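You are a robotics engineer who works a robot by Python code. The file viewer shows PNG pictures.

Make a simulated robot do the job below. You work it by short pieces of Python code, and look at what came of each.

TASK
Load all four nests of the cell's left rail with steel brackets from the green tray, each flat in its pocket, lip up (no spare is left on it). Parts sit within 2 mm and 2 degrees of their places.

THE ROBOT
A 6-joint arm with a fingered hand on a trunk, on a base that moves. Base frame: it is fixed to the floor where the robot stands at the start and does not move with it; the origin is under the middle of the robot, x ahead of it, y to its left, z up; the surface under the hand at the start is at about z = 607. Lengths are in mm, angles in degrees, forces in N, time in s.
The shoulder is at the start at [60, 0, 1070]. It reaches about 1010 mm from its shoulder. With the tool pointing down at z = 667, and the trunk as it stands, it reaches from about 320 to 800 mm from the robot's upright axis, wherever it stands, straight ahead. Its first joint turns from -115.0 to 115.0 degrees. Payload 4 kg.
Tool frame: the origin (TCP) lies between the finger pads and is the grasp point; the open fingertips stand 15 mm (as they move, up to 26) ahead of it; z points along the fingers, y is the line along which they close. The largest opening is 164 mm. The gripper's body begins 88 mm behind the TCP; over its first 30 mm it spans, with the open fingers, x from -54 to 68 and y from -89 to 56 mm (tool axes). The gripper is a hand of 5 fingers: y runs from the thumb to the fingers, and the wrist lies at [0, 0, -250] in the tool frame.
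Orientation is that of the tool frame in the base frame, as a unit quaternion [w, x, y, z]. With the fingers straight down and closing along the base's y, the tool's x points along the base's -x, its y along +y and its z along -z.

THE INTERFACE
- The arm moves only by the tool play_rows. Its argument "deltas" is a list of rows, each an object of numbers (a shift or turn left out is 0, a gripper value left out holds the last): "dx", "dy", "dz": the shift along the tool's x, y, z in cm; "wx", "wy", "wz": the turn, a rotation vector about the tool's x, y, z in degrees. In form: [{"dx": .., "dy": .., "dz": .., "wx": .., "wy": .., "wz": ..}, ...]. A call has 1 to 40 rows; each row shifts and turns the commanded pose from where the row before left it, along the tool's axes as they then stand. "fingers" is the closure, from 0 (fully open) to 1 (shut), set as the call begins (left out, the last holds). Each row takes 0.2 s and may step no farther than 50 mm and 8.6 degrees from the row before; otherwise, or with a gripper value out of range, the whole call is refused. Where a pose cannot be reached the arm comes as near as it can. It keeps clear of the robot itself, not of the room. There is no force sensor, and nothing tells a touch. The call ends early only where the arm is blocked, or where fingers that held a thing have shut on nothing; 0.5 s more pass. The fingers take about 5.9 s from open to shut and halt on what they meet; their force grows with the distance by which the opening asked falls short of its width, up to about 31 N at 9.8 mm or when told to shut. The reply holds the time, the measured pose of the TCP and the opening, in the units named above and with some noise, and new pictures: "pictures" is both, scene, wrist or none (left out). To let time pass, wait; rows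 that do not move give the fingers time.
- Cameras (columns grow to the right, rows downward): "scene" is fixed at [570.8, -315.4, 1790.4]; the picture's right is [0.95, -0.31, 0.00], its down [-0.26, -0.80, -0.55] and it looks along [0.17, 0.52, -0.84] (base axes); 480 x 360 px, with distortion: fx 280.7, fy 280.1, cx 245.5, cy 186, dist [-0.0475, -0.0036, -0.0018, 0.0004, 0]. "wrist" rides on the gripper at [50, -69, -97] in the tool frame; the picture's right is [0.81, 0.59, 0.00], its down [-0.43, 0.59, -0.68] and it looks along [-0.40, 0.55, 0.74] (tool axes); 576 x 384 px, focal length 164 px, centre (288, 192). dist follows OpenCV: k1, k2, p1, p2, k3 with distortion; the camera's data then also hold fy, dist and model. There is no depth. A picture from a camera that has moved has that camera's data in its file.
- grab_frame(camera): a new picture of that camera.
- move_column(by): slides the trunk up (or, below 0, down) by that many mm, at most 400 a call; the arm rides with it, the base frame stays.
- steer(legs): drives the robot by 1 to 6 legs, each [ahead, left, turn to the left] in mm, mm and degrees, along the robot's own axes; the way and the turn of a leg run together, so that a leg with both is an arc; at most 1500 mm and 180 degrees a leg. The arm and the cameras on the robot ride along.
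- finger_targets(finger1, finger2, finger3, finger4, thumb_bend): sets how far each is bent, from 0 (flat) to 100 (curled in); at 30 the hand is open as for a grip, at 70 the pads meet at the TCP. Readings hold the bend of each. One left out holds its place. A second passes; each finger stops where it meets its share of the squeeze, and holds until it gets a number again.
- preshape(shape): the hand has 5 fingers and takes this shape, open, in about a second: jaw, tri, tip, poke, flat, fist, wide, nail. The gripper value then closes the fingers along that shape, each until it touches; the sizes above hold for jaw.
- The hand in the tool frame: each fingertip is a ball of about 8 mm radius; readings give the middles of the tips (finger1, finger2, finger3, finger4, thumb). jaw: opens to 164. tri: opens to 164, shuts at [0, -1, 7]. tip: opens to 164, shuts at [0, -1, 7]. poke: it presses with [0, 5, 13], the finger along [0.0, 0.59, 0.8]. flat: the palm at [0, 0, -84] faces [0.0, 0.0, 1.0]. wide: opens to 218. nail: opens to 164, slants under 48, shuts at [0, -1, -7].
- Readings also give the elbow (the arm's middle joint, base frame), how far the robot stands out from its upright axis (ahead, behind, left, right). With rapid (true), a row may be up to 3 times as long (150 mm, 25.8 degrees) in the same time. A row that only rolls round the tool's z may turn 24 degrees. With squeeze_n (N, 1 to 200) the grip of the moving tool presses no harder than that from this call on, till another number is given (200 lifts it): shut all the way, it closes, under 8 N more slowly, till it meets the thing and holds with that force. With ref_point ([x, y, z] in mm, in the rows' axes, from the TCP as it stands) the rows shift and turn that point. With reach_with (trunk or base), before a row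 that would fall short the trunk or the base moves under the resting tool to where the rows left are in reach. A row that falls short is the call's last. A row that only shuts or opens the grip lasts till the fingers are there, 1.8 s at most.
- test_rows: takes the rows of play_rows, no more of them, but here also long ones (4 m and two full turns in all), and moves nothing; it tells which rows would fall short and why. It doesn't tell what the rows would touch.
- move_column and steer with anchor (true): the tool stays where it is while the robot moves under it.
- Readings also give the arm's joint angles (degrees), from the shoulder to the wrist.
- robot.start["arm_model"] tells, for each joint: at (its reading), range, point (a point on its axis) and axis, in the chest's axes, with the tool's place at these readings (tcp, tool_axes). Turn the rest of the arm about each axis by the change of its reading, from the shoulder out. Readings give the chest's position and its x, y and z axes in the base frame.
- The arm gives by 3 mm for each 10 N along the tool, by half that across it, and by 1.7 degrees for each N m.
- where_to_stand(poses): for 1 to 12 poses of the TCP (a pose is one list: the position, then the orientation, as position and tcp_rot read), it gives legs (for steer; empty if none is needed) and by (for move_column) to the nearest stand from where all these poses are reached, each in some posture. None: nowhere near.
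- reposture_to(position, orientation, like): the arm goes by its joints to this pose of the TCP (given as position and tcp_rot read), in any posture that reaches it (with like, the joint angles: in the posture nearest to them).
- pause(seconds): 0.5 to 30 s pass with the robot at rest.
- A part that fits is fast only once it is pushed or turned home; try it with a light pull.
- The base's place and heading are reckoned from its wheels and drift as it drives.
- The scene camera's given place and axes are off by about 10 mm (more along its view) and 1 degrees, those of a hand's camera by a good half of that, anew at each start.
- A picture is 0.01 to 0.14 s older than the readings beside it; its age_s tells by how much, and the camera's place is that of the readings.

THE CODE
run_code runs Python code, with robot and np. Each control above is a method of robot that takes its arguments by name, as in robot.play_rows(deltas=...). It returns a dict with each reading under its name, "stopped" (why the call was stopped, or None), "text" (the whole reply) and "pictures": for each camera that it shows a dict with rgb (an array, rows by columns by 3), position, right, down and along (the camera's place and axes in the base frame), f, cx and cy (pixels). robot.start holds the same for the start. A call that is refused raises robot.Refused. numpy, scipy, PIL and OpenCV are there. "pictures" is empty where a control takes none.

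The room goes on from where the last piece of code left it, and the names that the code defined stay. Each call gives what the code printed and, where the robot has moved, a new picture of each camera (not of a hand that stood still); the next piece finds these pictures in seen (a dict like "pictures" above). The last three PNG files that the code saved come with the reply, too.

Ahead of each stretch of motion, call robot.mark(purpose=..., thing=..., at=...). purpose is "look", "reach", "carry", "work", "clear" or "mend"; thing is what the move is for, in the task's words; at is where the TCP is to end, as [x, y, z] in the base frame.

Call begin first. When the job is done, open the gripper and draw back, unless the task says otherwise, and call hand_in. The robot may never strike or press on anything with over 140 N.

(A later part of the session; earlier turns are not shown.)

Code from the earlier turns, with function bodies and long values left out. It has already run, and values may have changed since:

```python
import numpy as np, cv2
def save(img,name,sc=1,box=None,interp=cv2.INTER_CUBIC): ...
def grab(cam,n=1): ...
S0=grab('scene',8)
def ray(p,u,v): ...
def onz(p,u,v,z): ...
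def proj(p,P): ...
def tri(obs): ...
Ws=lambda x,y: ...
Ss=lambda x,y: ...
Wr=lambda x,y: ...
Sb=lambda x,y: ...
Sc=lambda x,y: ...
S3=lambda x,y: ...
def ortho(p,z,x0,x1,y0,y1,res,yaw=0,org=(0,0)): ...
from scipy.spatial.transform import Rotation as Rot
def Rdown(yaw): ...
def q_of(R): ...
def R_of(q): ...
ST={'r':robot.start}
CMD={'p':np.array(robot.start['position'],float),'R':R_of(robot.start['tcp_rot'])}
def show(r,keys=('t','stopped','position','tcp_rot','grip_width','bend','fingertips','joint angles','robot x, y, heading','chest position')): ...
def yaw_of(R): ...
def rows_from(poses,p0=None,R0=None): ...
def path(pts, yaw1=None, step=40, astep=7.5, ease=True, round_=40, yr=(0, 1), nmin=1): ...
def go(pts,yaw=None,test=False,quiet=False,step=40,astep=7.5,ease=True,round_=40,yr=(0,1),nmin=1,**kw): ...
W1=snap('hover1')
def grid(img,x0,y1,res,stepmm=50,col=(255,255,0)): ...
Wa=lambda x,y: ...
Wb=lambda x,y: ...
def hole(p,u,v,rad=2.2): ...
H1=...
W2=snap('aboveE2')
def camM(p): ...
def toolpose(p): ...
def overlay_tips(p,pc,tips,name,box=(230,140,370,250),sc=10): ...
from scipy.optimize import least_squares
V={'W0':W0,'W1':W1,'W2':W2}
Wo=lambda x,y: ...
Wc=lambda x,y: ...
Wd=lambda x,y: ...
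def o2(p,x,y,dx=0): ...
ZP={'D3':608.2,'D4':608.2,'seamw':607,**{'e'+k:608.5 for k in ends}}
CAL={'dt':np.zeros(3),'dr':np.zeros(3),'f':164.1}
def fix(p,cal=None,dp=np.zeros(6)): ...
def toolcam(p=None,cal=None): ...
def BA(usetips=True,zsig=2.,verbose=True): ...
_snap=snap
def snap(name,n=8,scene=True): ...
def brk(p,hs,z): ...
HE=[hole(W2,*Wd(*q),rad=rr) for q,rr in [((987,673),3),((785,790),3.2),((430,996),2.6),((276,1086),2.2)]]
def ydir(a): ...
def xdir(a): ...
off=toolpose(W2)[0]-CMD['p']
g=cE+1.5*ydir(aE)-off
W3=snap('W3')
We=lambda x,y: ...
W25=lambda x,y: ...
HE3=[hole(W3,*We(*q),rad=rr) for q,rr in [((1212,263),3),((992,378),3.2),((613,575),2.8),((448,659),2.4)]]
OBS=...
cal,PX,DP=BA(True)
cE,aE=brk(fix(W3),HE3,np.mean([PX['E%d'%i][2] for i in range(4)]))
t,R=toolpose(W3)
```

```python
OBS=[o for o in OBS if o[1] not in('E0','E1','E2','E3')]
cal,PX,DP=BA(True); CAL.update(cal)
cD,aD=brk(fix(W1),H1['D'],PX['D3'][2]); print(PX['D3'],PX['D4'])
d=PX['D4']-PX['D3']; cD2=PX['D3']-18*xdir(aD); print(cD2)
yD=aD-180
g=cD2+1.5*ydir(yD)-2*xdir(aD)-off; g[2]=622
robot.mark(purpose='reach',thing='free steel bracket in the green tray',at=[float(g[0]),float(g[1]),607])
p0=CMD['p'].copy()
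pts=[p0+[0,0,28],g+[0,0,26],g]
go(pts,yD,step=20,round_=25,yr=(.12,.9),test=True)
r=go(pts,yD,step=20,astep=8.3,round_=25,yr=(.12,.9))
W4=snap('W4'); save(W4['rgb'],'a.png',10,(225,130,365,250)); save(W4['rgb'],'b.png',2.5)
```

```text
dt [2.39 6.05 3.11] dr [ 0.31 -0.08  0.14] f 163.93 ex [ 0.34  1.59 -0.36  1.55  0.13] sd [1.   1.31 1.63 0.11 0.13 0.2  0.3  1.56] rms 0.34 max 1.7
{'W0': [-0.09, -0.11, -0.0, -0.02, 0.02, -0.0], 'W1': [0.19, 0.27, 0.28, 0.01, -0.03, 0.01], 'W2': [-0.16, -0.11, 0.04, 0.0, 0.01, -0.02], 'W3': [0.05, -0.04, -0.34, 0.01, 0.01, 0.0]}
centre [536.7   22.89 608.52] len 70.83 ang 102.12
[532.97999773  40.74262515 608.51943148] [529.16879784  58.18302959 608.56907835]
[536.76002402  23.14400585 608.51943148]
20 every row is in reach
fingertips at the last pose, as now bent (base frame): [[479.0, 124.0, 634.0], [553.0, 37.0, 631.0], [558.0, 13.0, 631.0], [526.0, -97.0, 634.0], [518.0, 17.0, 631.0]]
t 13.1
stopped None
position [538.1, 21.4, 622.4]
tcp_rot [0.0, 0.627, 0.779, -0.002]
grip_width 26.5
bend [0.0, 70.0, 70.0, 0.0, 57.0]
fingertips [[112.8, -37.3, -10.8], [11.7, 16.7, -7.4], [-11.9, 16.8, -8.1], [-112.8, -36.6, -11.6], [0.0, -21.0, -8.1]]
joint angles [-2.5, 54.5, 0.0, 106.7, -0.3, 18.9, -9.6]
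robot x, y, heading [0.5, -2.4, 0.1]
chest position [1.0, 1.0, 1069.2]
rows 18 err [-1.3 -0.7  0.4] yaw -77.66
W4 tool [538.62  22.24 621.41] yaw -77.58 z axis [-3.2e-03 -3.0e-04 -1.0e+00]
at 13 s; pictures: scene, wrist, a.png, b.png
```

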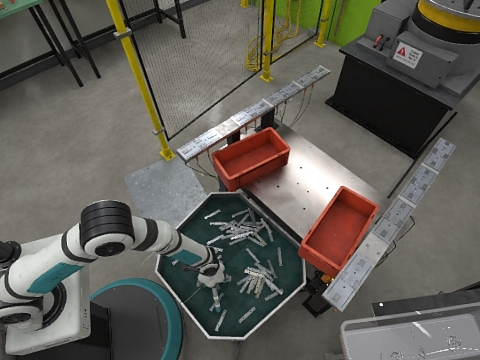

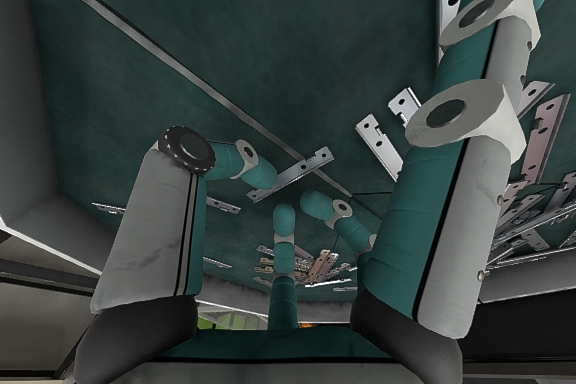

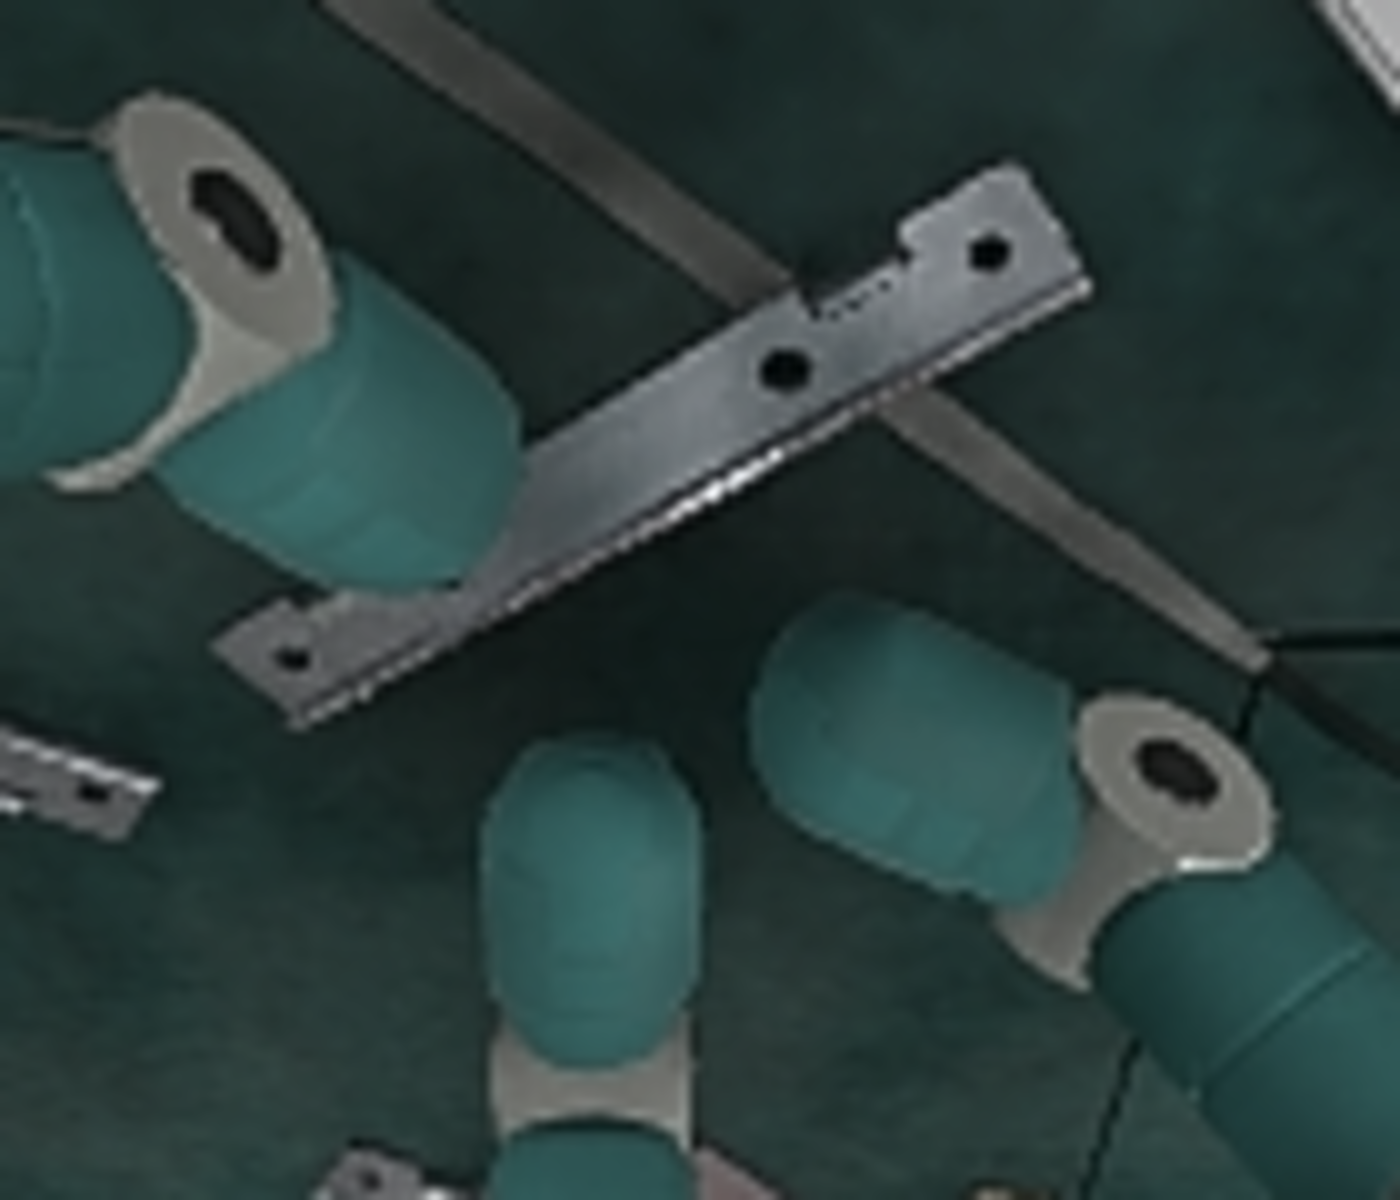

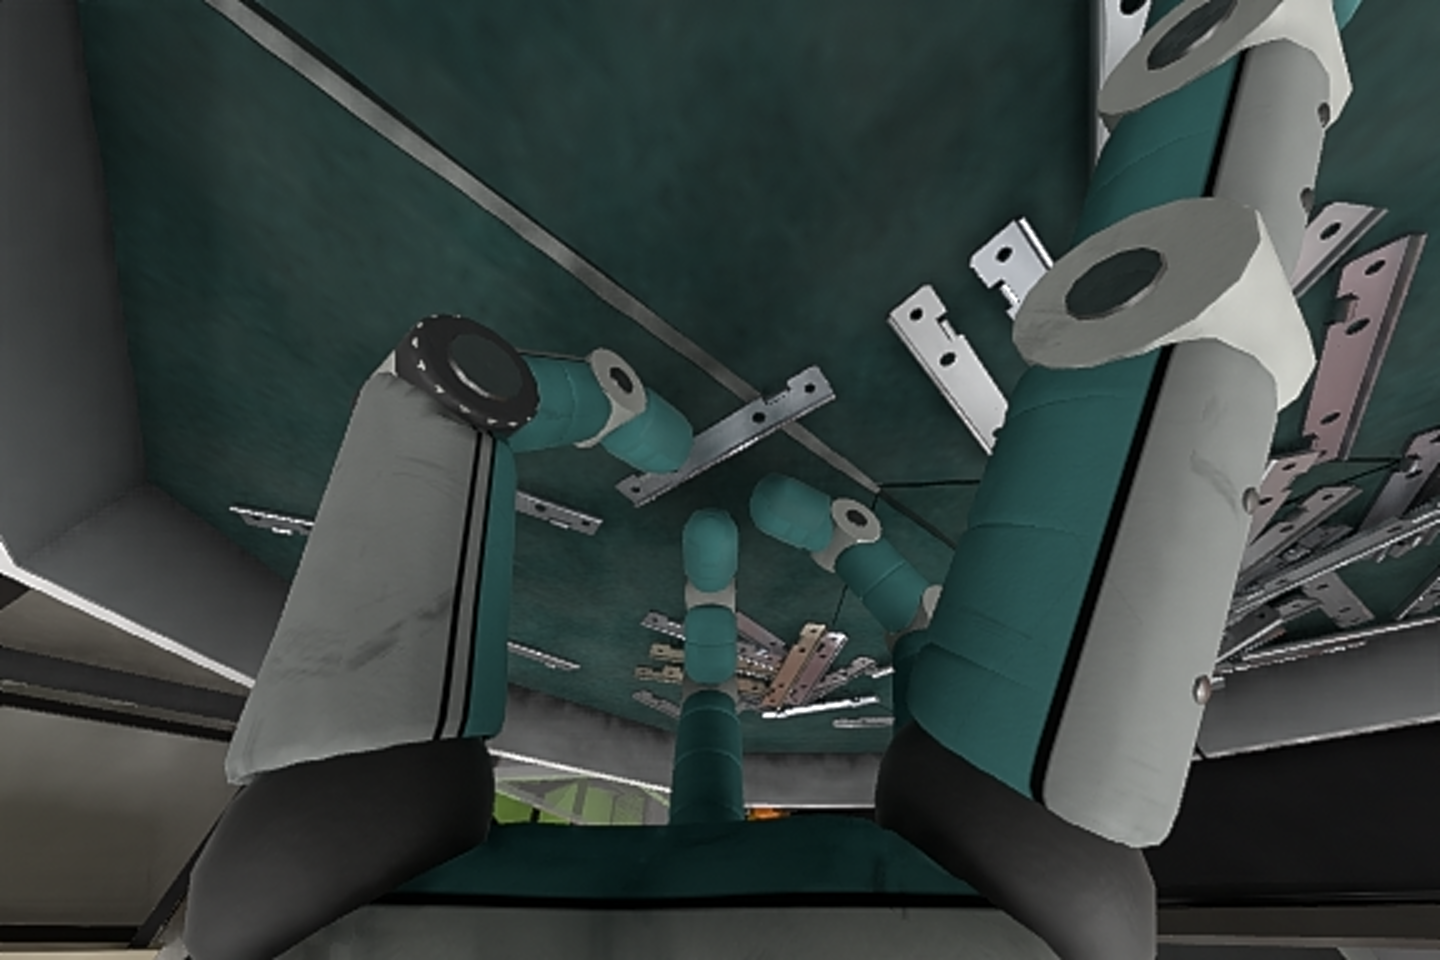

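```python
HD4=[hole(W4,*We(*q),rad=rr) for q,rr in [((294,657),2.4),((785,371),3.4),((989,253),3)]]
OBS+=[('W4','D1',*HD4[0],.15),('W4','D3',*HD4[1],.15),('W4','D4',*HD4[2],.15),('W1','D1',*H1['D'][0],.3)]
OBS+=[('W4','E0',*hole(W4,*W25(916,315),rad=3.5),.15),('W4','E1',*hole(W4,*W25(948,359),rad=4),.15),('W3','E0',*HE3[0],.15),('W3','E1',*HE3[1],.15)]
OBS+=[('W4','n0',*hole(W4,*W25(1004,254),rad=4),.2),('W3','n0',*hole(W3,*We(1293,467),rad=2.6),.2)]
OBS+=[('W4','C3',*hole(W4,*We(93,793),rad=2),.3),('W1','C3',*H1['C'][3],.2)]
ZP.update(D1=608.2,C3=608.2)
BA(False)
cal,PX,DP=BA(True); CAL.update(cal); print({k:PX[k].round(2).tolist() for k in ('E0','E1','D1','D3','D4','n0','C3')})
print(np.linalg.norm(PX['D1']-PX['D4']))
cD,aD=brk(fix(W4),[HD4[0],HD4[2]],PX['D3'][2])
t,R=toolpose(W4); print('in tool',R.inv().apply(cD-t))
```

```text
dt [2.06 4.72 2.73] dr [ 0.31 -0.08  0.15] f 163.95 ex [0.44 0.   0.   0.   0.  ] sd [0.43 0.51 1.96 0.1  0.1  0.18 0.29 1.89] rms 0.34 max 2.0
{'W0': [-0.01, -0.06, 0.01, -0.01, 0.0, -0.0], 'W1': [0.04, 0.09, 0.16, 0.0, -0.02, 0.01], 'W2': [-0.11, -0.06, -0.2, 0.0, 0.0, -0.02], 'W3': [0.03, 0.02, -0.75, 0.01, 0.0, 0.01], 'W4': [0.04, 0.01, 0.78, 0.01, -0.0, 0.0]}
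dt [2.28 5.31 3.06] dr [ 0.36 -0.14  0.03] f 164.0 ex [ 0.34  2.23 -0.53  1.19  0.35] sd [0.42 0.46 1.44 0.1  0.1  0.18 0.28 1.42] rms 0.41 max 2.0
{'W0': [-0.06, -0.03, -0.0, -0.01, 0.01, -0.0], 'W1': [0.36, 0.23, 0.18, 0.01, -0.03, -0.0], 'W2': [-0.12, 0.02, -0.13, 0.0, 0.0, -0.01], 'W3': [0.17, -0.05, -0.79, 0.01, -0.0, 0.01], 'W4': [-0.34, -0.16, 0.66, 0.01, -0.0, -0.0]}
{'E0': [519.81, 88.33, 608.64], 'E1': [536.14, 95.06, 608.88], 'D1': [545.23, -11.8, 608.52], 'D3': [533.65, 40.01, 608.44], 'D4': [529.87, 57.35, 608.61], 'n0': [513.15, 108.43, 609.21], 'C3': [553.57, -40.01, 608.12]}
70.83958122980152
centre [537.55  23.14 608.44] len 70.48 ang 102.47
in tool [ 1.10688439 -0.8041839  12.96988426]
at 13 s; pictures: none, as the robot has not moved
```

```python
g=CMD['p'].copy(); g[2]=606.3; g+=0.7*ydir(yD)
r=go([g],step=6,ease=False)
W5=snap('W5',4)
save(W5['rgb'],'a.png',8,(225,130,365,250))
```

```text
t 14.2
stopped None
position [539.4, 20.0, 607.3]
tcp_rot [0.0, 0.627, 0.779, -0.002]
grip_width 26.5
bend [0.0, 70.0, 70.0, 0.0, 57.0]
fingertips [[112.8, -37.3, -10.8], [11.7, 16.7, -7.4], [-11.9, 16.8, -8.1], [-112.8, -36.6, -11.6], [0.0, -21.0, -8.1]]
joint angles [-2.4, 56.7, 0.0, 105.1, -0.2, 18.2, -9.8]
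robot x, y, heading [0.5, -2.4, 0.1]
chest position [1.0, 1.0, 1069.2]
rows 3 err [-0.7 -2.3  1. ] yaw -77.66
W5 tool [541.47  22.38 607.65] yaw -77.5 z axis [-4.1e-03 -9.0e-04 -1.0e+00]
at 14 s; pictures: scene, wrist, a.png
```

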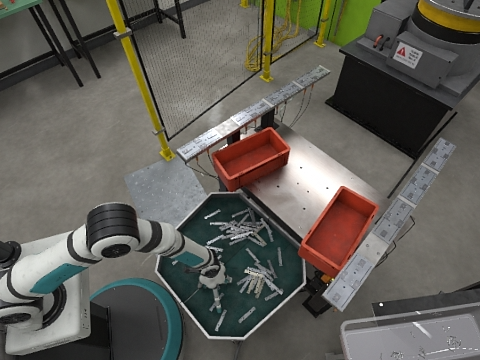

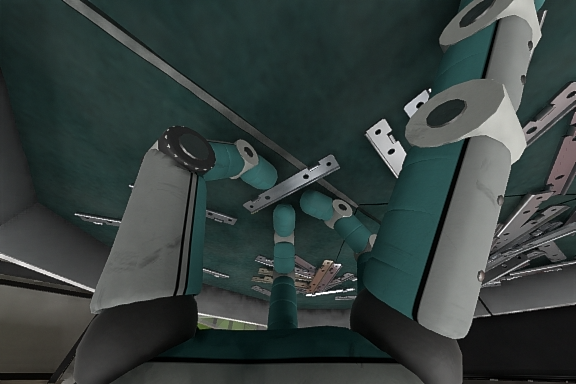

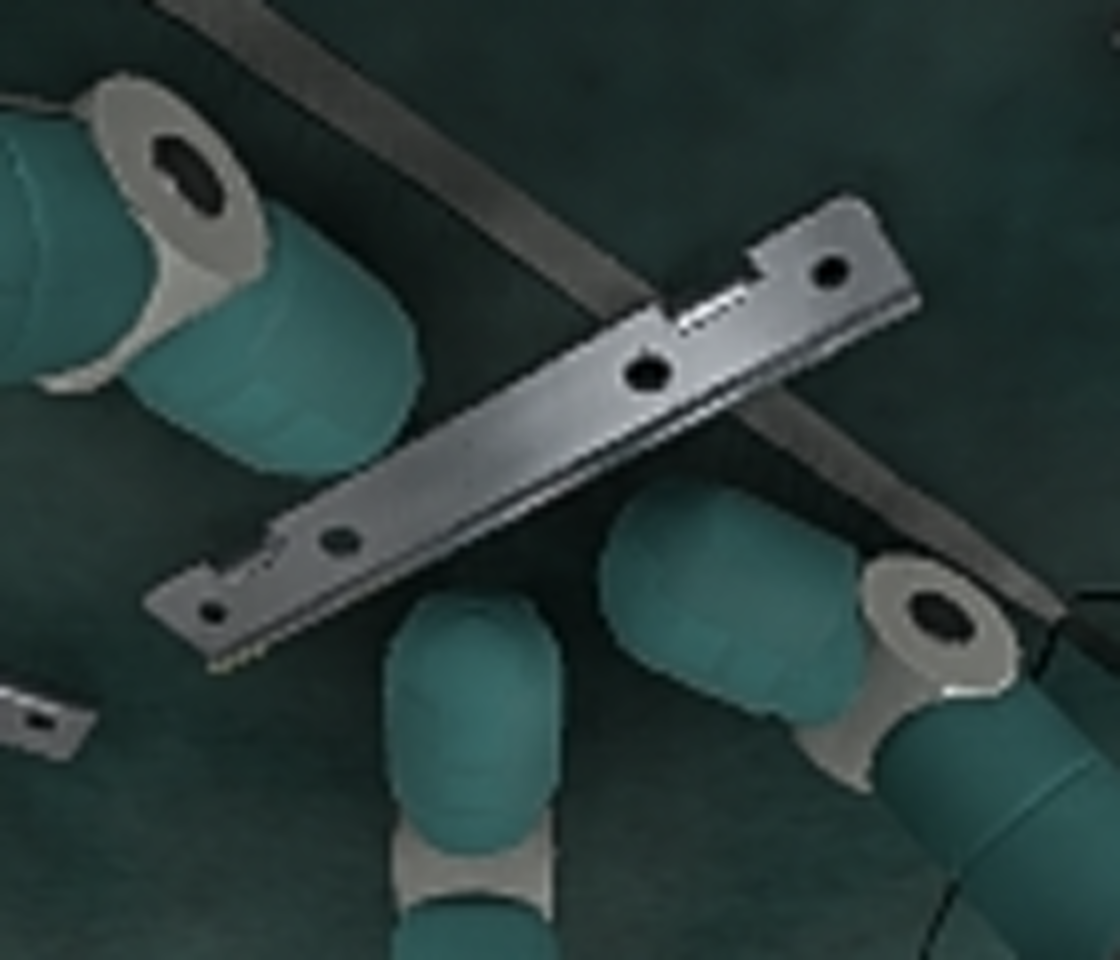

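```python
W8=lambda x,y:(225+(x+.5)/8-.5,130+(y+.5)/8-.5)
HS=np.array([-35.4,-17.7,17.7,35.4])
def intool(hs,idx=(0,1,2,3),flat=True,pr=True):
    tc=toolcam(); hs=np.array(hs); s_=HS[list(idx)]
    def f(x):
        pit=0 if flat else x[4]
        d=np.array([np.cos(x[3])*np.cos(pit),np.sin(x[3])*np.cos(pit),np.sin(pit)])
        return np.r_[(proj(tc,x[:3]+s_[:,None]*d)-hs).ravel(),x[4]*.5]
    s=least_squares(f,np.zeros(5)); x=s.x
    if pr: print('in tool',x[:3].round(2),'ang',np.degrees(x[3:]).round(2),'rms',np.sqrt(np.mean(s.fun**2)).round(3))
    return x
HD5=[hole(W5,*W8(*q),rad=rr) for q,rr in [((212,612),2.6),((340,541),3.2),((648,373),3.8),((830,271),3.4)]]
intool(HD5); intool(HD4,(0,2,3))
def shift(a,b,box):
    x0,y0,x1,y1=box
    def f(p):
        im=p['rgb'][y0:y1,x0:x1].astype(np.float32); return im.mean(2)
    w=np.eye(2,3,dtype=np.float32)
    try: cc,w=cv2.findTransformECC(f(a),f(b),w,cv2.MOTION_TRANSLATION,(3,100,1e-5),None,1)
    except Exception as e: return None
    return w[:,2].round(2)
print(shift(W4,W5,(238,141,257,166)),shift(W4,W5,(334,200,352,216)),shift(W4,W5,(274,232,295,245)))
```

```text
in tool [ 2.7  -2.2  -1.89] ang [-0.08  0.  ] rms 0.043
in tool [ 0.89 -0.56 13.45] ang [-0.09  0.  ] rms 0.052
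[-0.02 -0.02] [-0.1   0.06] [ 0.02 -0.03]
at 14 s; pictures: none, as the robot has not moved
```

```python
def rows_to(poses,**kw):
    rows=rows_from([(np.array(p,float),Rdown(y)) for p,y in poses]); r=robot.play_rows(deltas=rows,**kw)
    CMD['p'],CMD['R'],CMD['yaw']=np.array(poses[-1][0],float),Rdown(poses[-1][1]),poses[-1][1]
    show(r); print('err',(np.array(r['position'])-CMD['p']).round(1)); return r
g=CMD['p']+[0,0,-1]
r=rows_to([(g,yD)]*5,fingers=1.0,squeeze_n=5)
W6=snap('W6',4)
save(W6['rgb'],'a.png',8,(225,130,365,250))
```

```text
t 16.3
stopped None
position [538.2, 19.9, 608.6]
tcp_rot [-0.003, 0.626, 0.779, -0.004]
grip_width 10.3
bend [10.0, 73.0, 73.0, 11.0, 62.0]
fingertips [[107.8, -36.1, -7.2], [7.6, 10.8, -8.4], [-7.1, 11.1, -6.9], [-106.1, -33.3, -3.8], [0.8, -12.8, -7.1]]
joint angles [-2.4, 56.8, 0.0, 104.8, 0.1, 18.8, -10.1]
robot x, y, heading [0.5, -2.4, 0.1]
chest position [1.4, 1.5, 1070.4]
err [-1.9 -2.4  3.3]
W6 tool [540.99  21.13 610.63] yaw -77.5 z axis [-1.010e-02  6.000e-04 -9.999e-01]
at 17 s; pictures: scene, wrist, a.png
```

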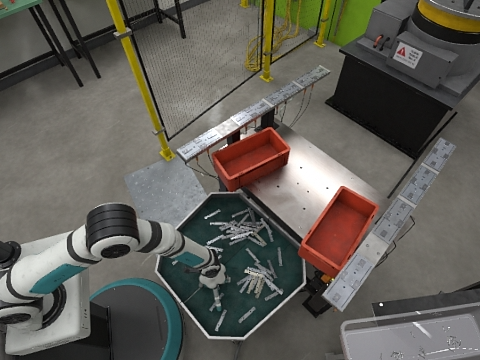

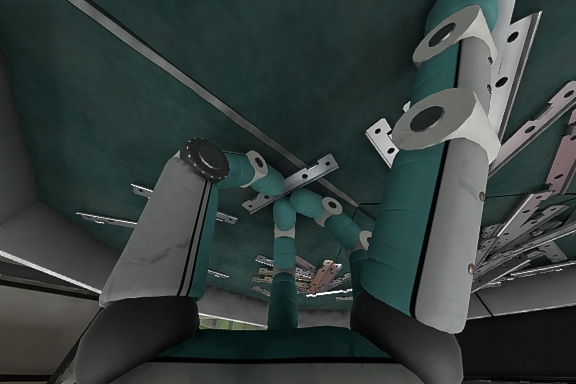

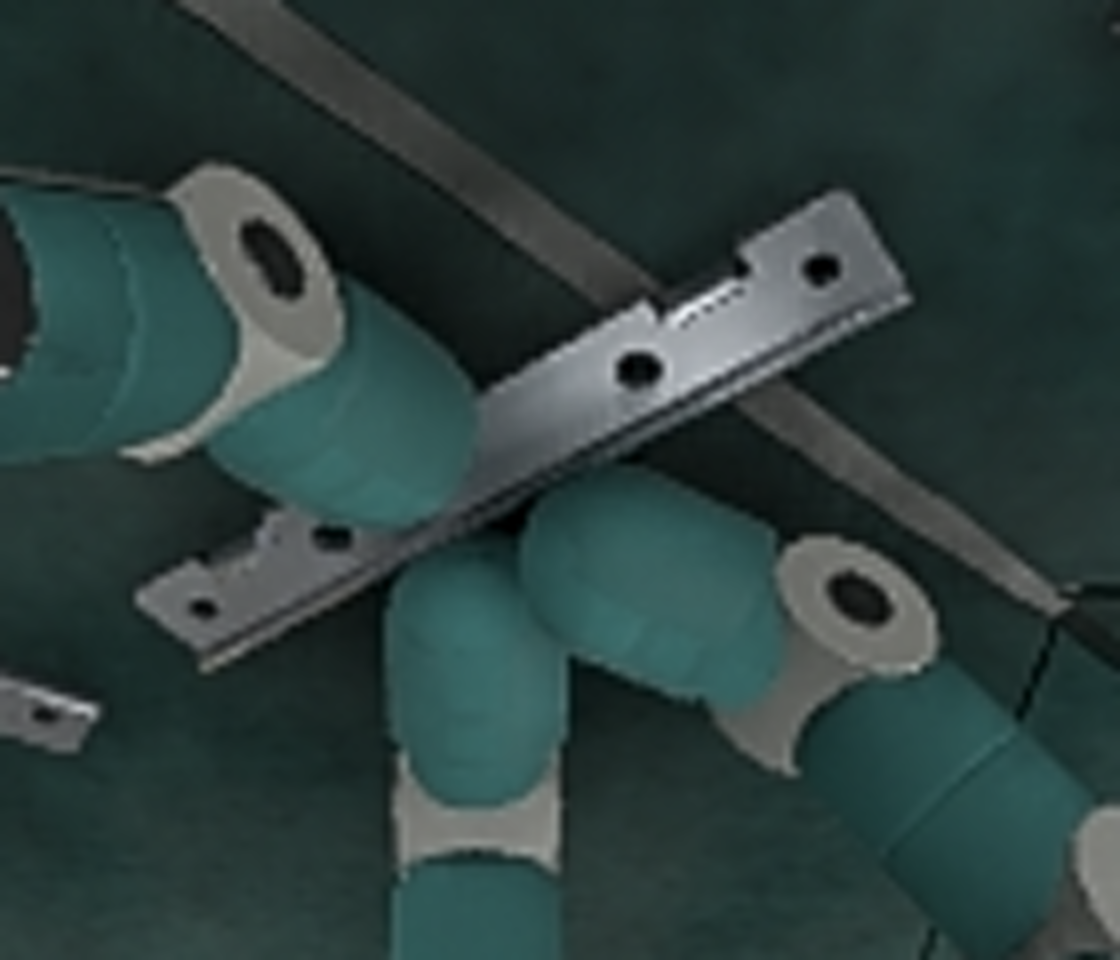

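```python
robot.mark(purpose='carry',thing='steel bracket to the first nest of the left rail',at=[635,504,903])
g=CMD['p'].copy()
r=rows_to([(g+[0,0,8*i],yD) for i in range(1,7)])
W7=snap('W7',6)
save(W7['rgb'],'a.png',8,(225,130,365,250))
```

```text
t 18.4
stopped None
position [539.1, 20.6, 656.0]
tcp_rot [-0.001, 0.63, 0.777, 0.003]
grip_width 9.4
bend [23.0, 73.0, 73.0, 16.0, 62.0]
fingertips [[93.7, -30.0, 2.3], [6.9, 11.5, -6.5], [-7.1, 11.1, -6.9], [-99.8, -32.7, 0.1], [0.8, -12.8, -7.1]]
joint angles [-2.3, 49.6, 0.0, 109.0, 0.8, 21.2, -10.4]
robot x, y, heading [0.5, -2.4, 0.1]
chest position [1.7, 1.7, 1070.3]
err [-1.  -1.7  2.7]
W7 tool [541.72  22.63 656.08] yaw -77.96 z axis [ 0.0012  0.0051 -1.    ]
at 18 s; pictures: scene, wrist, a.png
```

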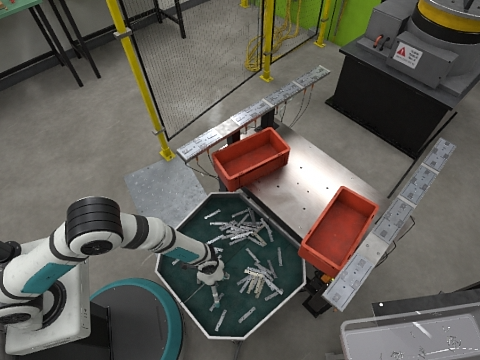

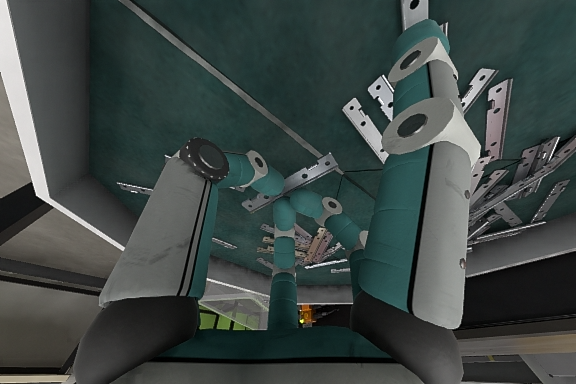

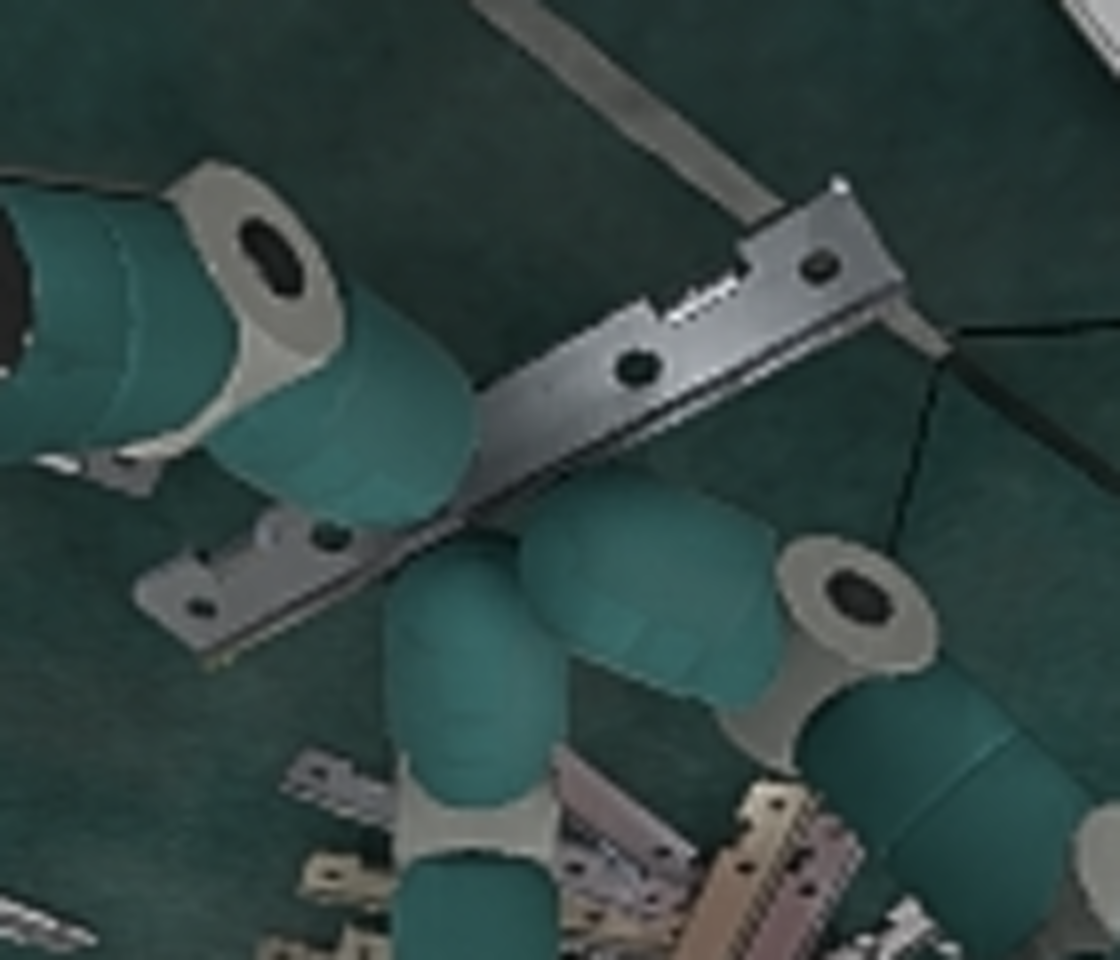

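```python
HD7=[hole(W7,*W8(*q),rad=rr) for q,rr in [((202,608),2.6),((636,369),3.8),((820,267),3.4)]]
intool(HD7,(0,2,3))
r=robot.finger_targets(finger1=0,finger4=0); print(r['text']); ST['r']=r
W8_=snap('W8',6)
save(W8_['rgb'],'a.png',8,(225,130,365,250))
```

```text
in tool [ 2.13 -3.05 -1.78] ang [0.16 0.  ] rms 0.054
t: 19.3
position: [539.1, 20.6, 655.7]
tcp_rot: [-0.001, 0.63, 0.777, 0.003]
grip_width: 84.0
shape: fingers
bend: [20.0, 73.0, 73.0, 16.0, 62.0]
fingertips: [[97.1, -31.4, 1.5], [7.9, 11.6, -6.6], [-7.7, 11.2, -7.0], [-99.8, -32.7, 0.1], [0.8, -12.8, -7.1]]
joint angles: [-2.3, 49.7, 0.0, 108.9, 0.8, 21.3, -10.4]
elbow: [353.1, 14.1, 1268.3]
trunk travel left (down, up): [-598.0, 392.0]
robot x, y, heading: [0.5, -2.4, 0.1]
stands out: [605.0, 308.0, 308.0, 308.0]
chest position: [1.8, 1.7, 1070.3]
chest axes: [[1.0, 0.0, -0.0018], [0.0, 1.0, -0.0009], [0.0018, 0.0009, 1.0]]
W8 tool [541.75  22.72 655.72] yaw -77.96 z axis [ 5.0e-04  5.1e-03 -1.0e+00]
at 19 s; pictures: scene, wrist, a.png
```

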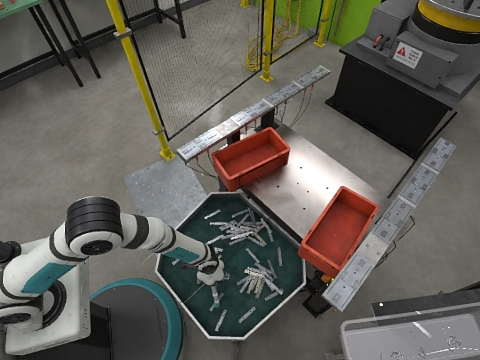

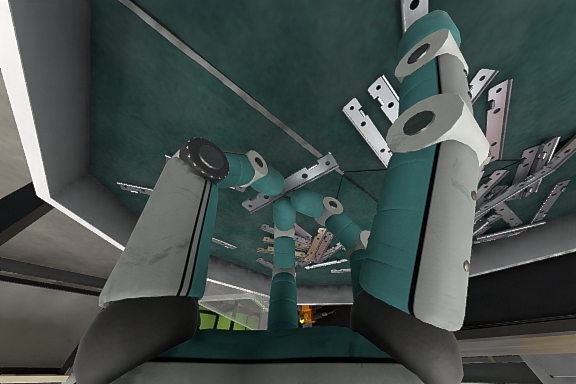

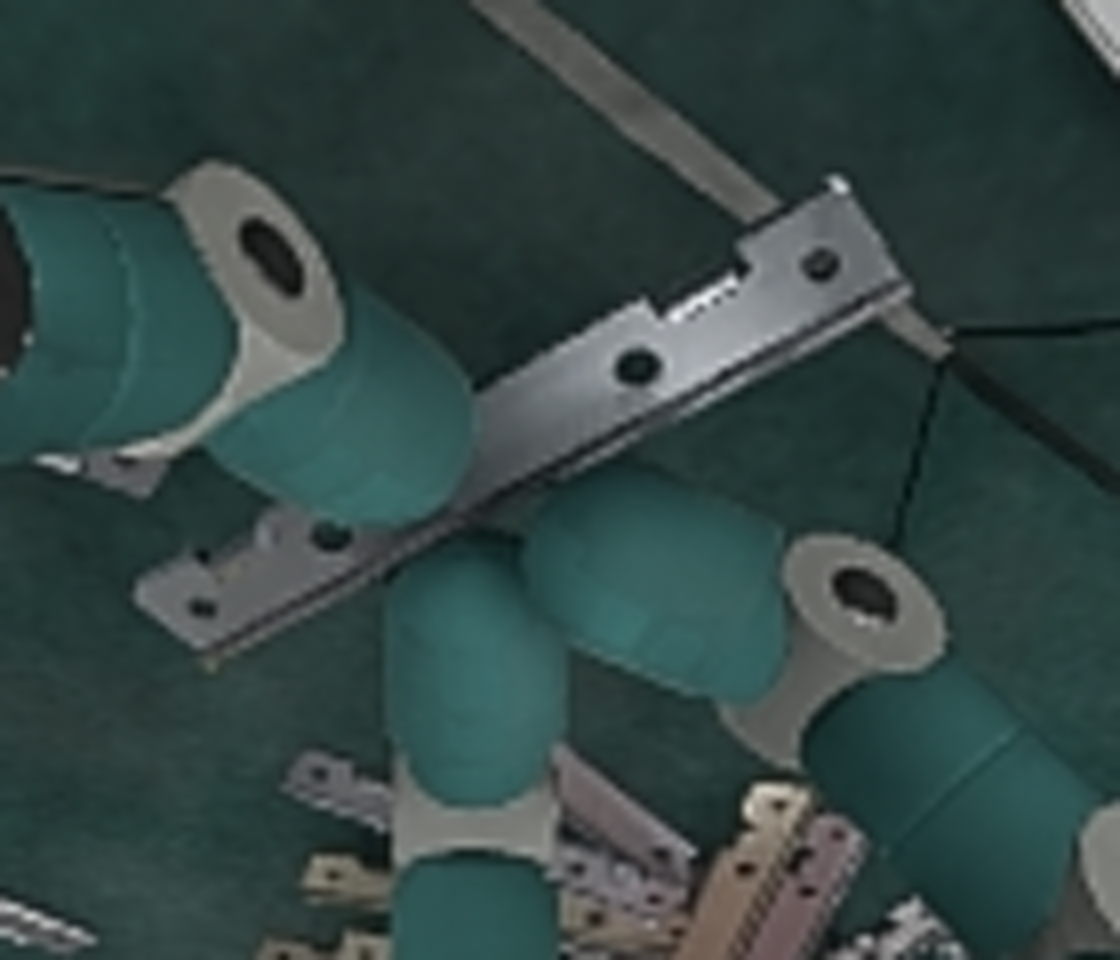

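```python
am=robot.start['arm_model']
def fk(j):
    p=np.array(am['tcp'],float); R=Rot.from_matrix(np.array(am['tool_axes']).T); el=np.array(am['point'][3],float)
    for i in range(6,-1,-1):
        ax=np.array(am['axis'][i])
        if not ax.any(): continue
        Q=Rot.from_rotvec(ax*(j[i]-am['at'][i]),degrees=True); o=np.array(am['point'][i]); p=o+Q.apply(p-o); R=Q*R
    return p,R
def ik2(rr,z,zs):
    a,b=354.9,406.1; x=rr-60; h=z+250-zs; d=np.hypot(x,h)
    if d>=a+b: return None
    up=np.degrees(np.arctan2(h,x)+np.arccos((a*a+d*d-b*b)/(2*a*d))); ex,ez=a*np.cos(np.radians(up)),a*np.sin(np.radians(up))
    fo=np.degrees(np.arctan2(h-ez,x-ex)); j2=2.15+(81.6-up); j5=80.78+(fo+3.49); j4=179.81-j2-j5
    return np.round([j2,j4,j5],0)
for zs in (1070,1120,1170,1220):
    print(zs,[(rr,z,None if ik2(rr,z,zs) is None else ik2(rr,z,zs).tolist()) for rr,z in [(505,1000),(505,900),(774,980),(774,900),(686,605),(580,605)]])
print(fk(ST['r']['joint angles'])[0]+ST['r']['chest position'])
S=grab('scene',4); save(S['rgb'],'a.png',4,(0,120,300,360))
for k,q,z in [('trunk front left top',(240,695),970),('trunk fl',(262,715),970),('trunk fr',(268,1000),970),('trunk br',(15,1060),970)]: print(k,onz(S0,*S3(*q),z).round(0))
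```

```text
1070 [(505, 1000, [6.0, 114.0, 60.0]), (505, 900, [15.0, 119.0, 46.0]), (774, 980, [54.0, 44.0, 82.0]), (774, 900, [57.0, 50.0, 73.0]), (686, 605, [71.0, 71.0, 38.0]), (580, 605, [60.0, 97.0, 23.0])]
1120 [(505, 1000, [10.0, 117.0, 53.0]), (505, 900, [20.0, 120.0, 39.0]), (774, 980, [55.0, 49.0, 76.0]), (774, 900, [60.0, 52.0, 68.0]), (686, 605, [78.0, 65.0, 36.0]), (580, 605, [67.0, 92.0, 20.0])]
1170 [(505, 1000, [15.0, 119.0, 46.0]), (505, 900, [27.0, 120.0, 33.0]), (774, 980, [58.0, 51.0, 71.0]), (774, 900, [64.0, 52.0, 64.0]), (686, 605, [86.0, 58.0, 36.0]), (580, 605, [75.0, 86.0, 19.0])]
1220 [(505, 1000, [20.0, 120.0, 39.0]), (505, 900, [34.0, 120.0, 27.0]), (774, 980, [61.0, 52.0, 66.0]), (774, 900, [68.0, 51.0, 61.0]), (686, 605, [95.0, 47.0, 37.0]), (580, 605, [83.0, 79.0, 18.0])]
[539.1520735   21.71453349 657.42705752]
trunk front left top [176. 194. 970.]
trunk fl [199. 162. 970.]
trunk fr [ 195. -123.  970.]
trunk br [ -32. -111.  970.]
at 19 s; pictures: a.png
```

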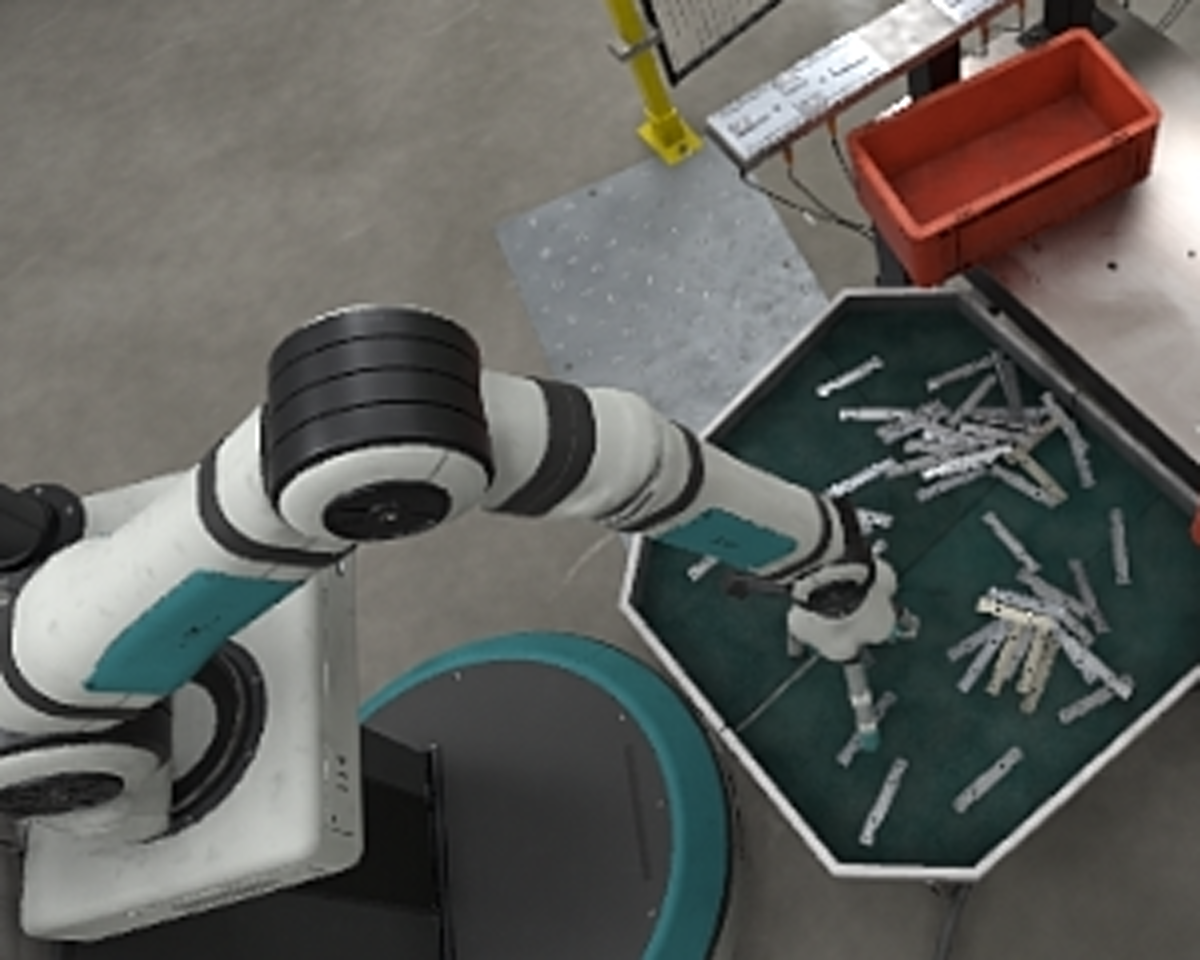

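```python
def resync(r):
    ST['r']=r; CMD['p']=np.array(r['position'],float); y=yaw_of(R_of(r['tcp_rot'])); y+=360*round((CMD['yaw']-y)/360); CMD['yaw']=y; CMD['R']=Rdown(y)
r=robot.move_column(by=50); show(r); resync(r)
r=go([(520,20,800),(480,15,975)],step=38,round_=80)
```

```text
t 20.5
stopped None
position [539.1, 23.0, 704.2]
tcp_rot [-0.001, 0.63, 0.777, 0.003]
grip_width 84.9
bend [20.0, 73.0, 73.0, 16.0, 62.0]
fingertips [[97.7, -31.9, 1.8], [7.9, 11.6, -6.6], [-7.7, 11.2, -7.0], [-99.8, -32.7, 0.1], [0.8, -12.8, -7.1]]
joint angles [-2.4, 49.7, 0.0, 108.9, 0.8, 21.3, -10.3]
robot x, y, heading [0.5, -2.4, 0.1]
chest position [1.1, 0.4, 1119.8]
t 22.8
stopped None
position [480.2, 14.7, 977.2]
tcp_rot [-0.001, 0.63, 0.777, 0.003]
grip_width 84.9
bend [20.0, 73.0, 73.0, 16.0, 62.0]
fingertips [[97.7, -31.9, 1.8], [7.9, 11.6, -6.6], [-7.7, 11.2, -7.0], [-99.8, -32.7, 0.1], [0.8, -12.8, -7.1]]
joint angles [-1.7, 7.8, 0.0, 123.2, 0.4, 48.9, -10.5]
robot x, y, heading [0.5, -2.4, 0.1]
chest position [0.9, 1.4, 1119.1]
rows 9 err [ 0.2 -0.3  2.2] yaw -78.07
at 23 s; pictures: scene, wrist
```

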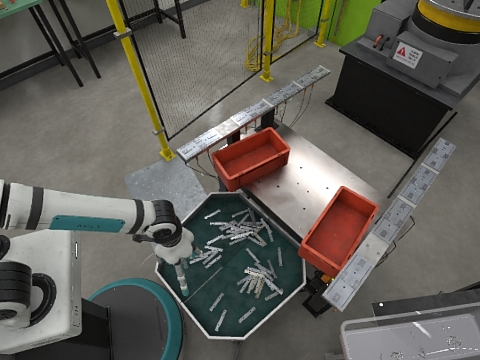

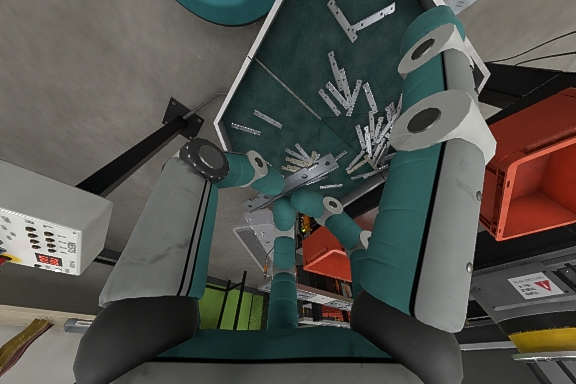

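```python
W9=snap('W9',6)
r=robot.steer(legs=[[0,290,0],[125,212,0]]); show(r); resync(r)
W10=snap('W10',8); save(W10['rgb'],'a.png',3); save(W9['rgb'],'b.png',6,(210,0,420,200))
```

```text
W9 tool [480.35  16.1  977.43] yaw -77.98 z axis [ 7.0e-04  5.1e-03 -1.0e+00]
t 26.6
stopped None
position [597.5, 512.6, 980.1]
tcp_rot [-0.001, 0.628, 0.778, 0.004]
grip_width 84.9
bend [20.0, 73.0, 73.0, 16.0, 62.0]
fingertips [[97.7, -31.9, 1.8], [7.9, 11.6, -6.6], [-7.7, 11.2, -7.0], [-99.8, -32.7, 0.1], [0.8, -12.8, -7.1]]
joint angles [-3.1, 8.8, 0.0, 122.3, -0.2, 49.1, -8.7]
robot x, y, heading [119.9, 501.2, -0.0]
chest position [114.9, 487.1, 1120.7]
W10 tool [598.1  514.66 979.18] yaw -77.68 z axis [-6.0e-04  6.6e-03 -1.0e+00]
at 27 s; pictures: scene, wrist, a.png, b.png
```

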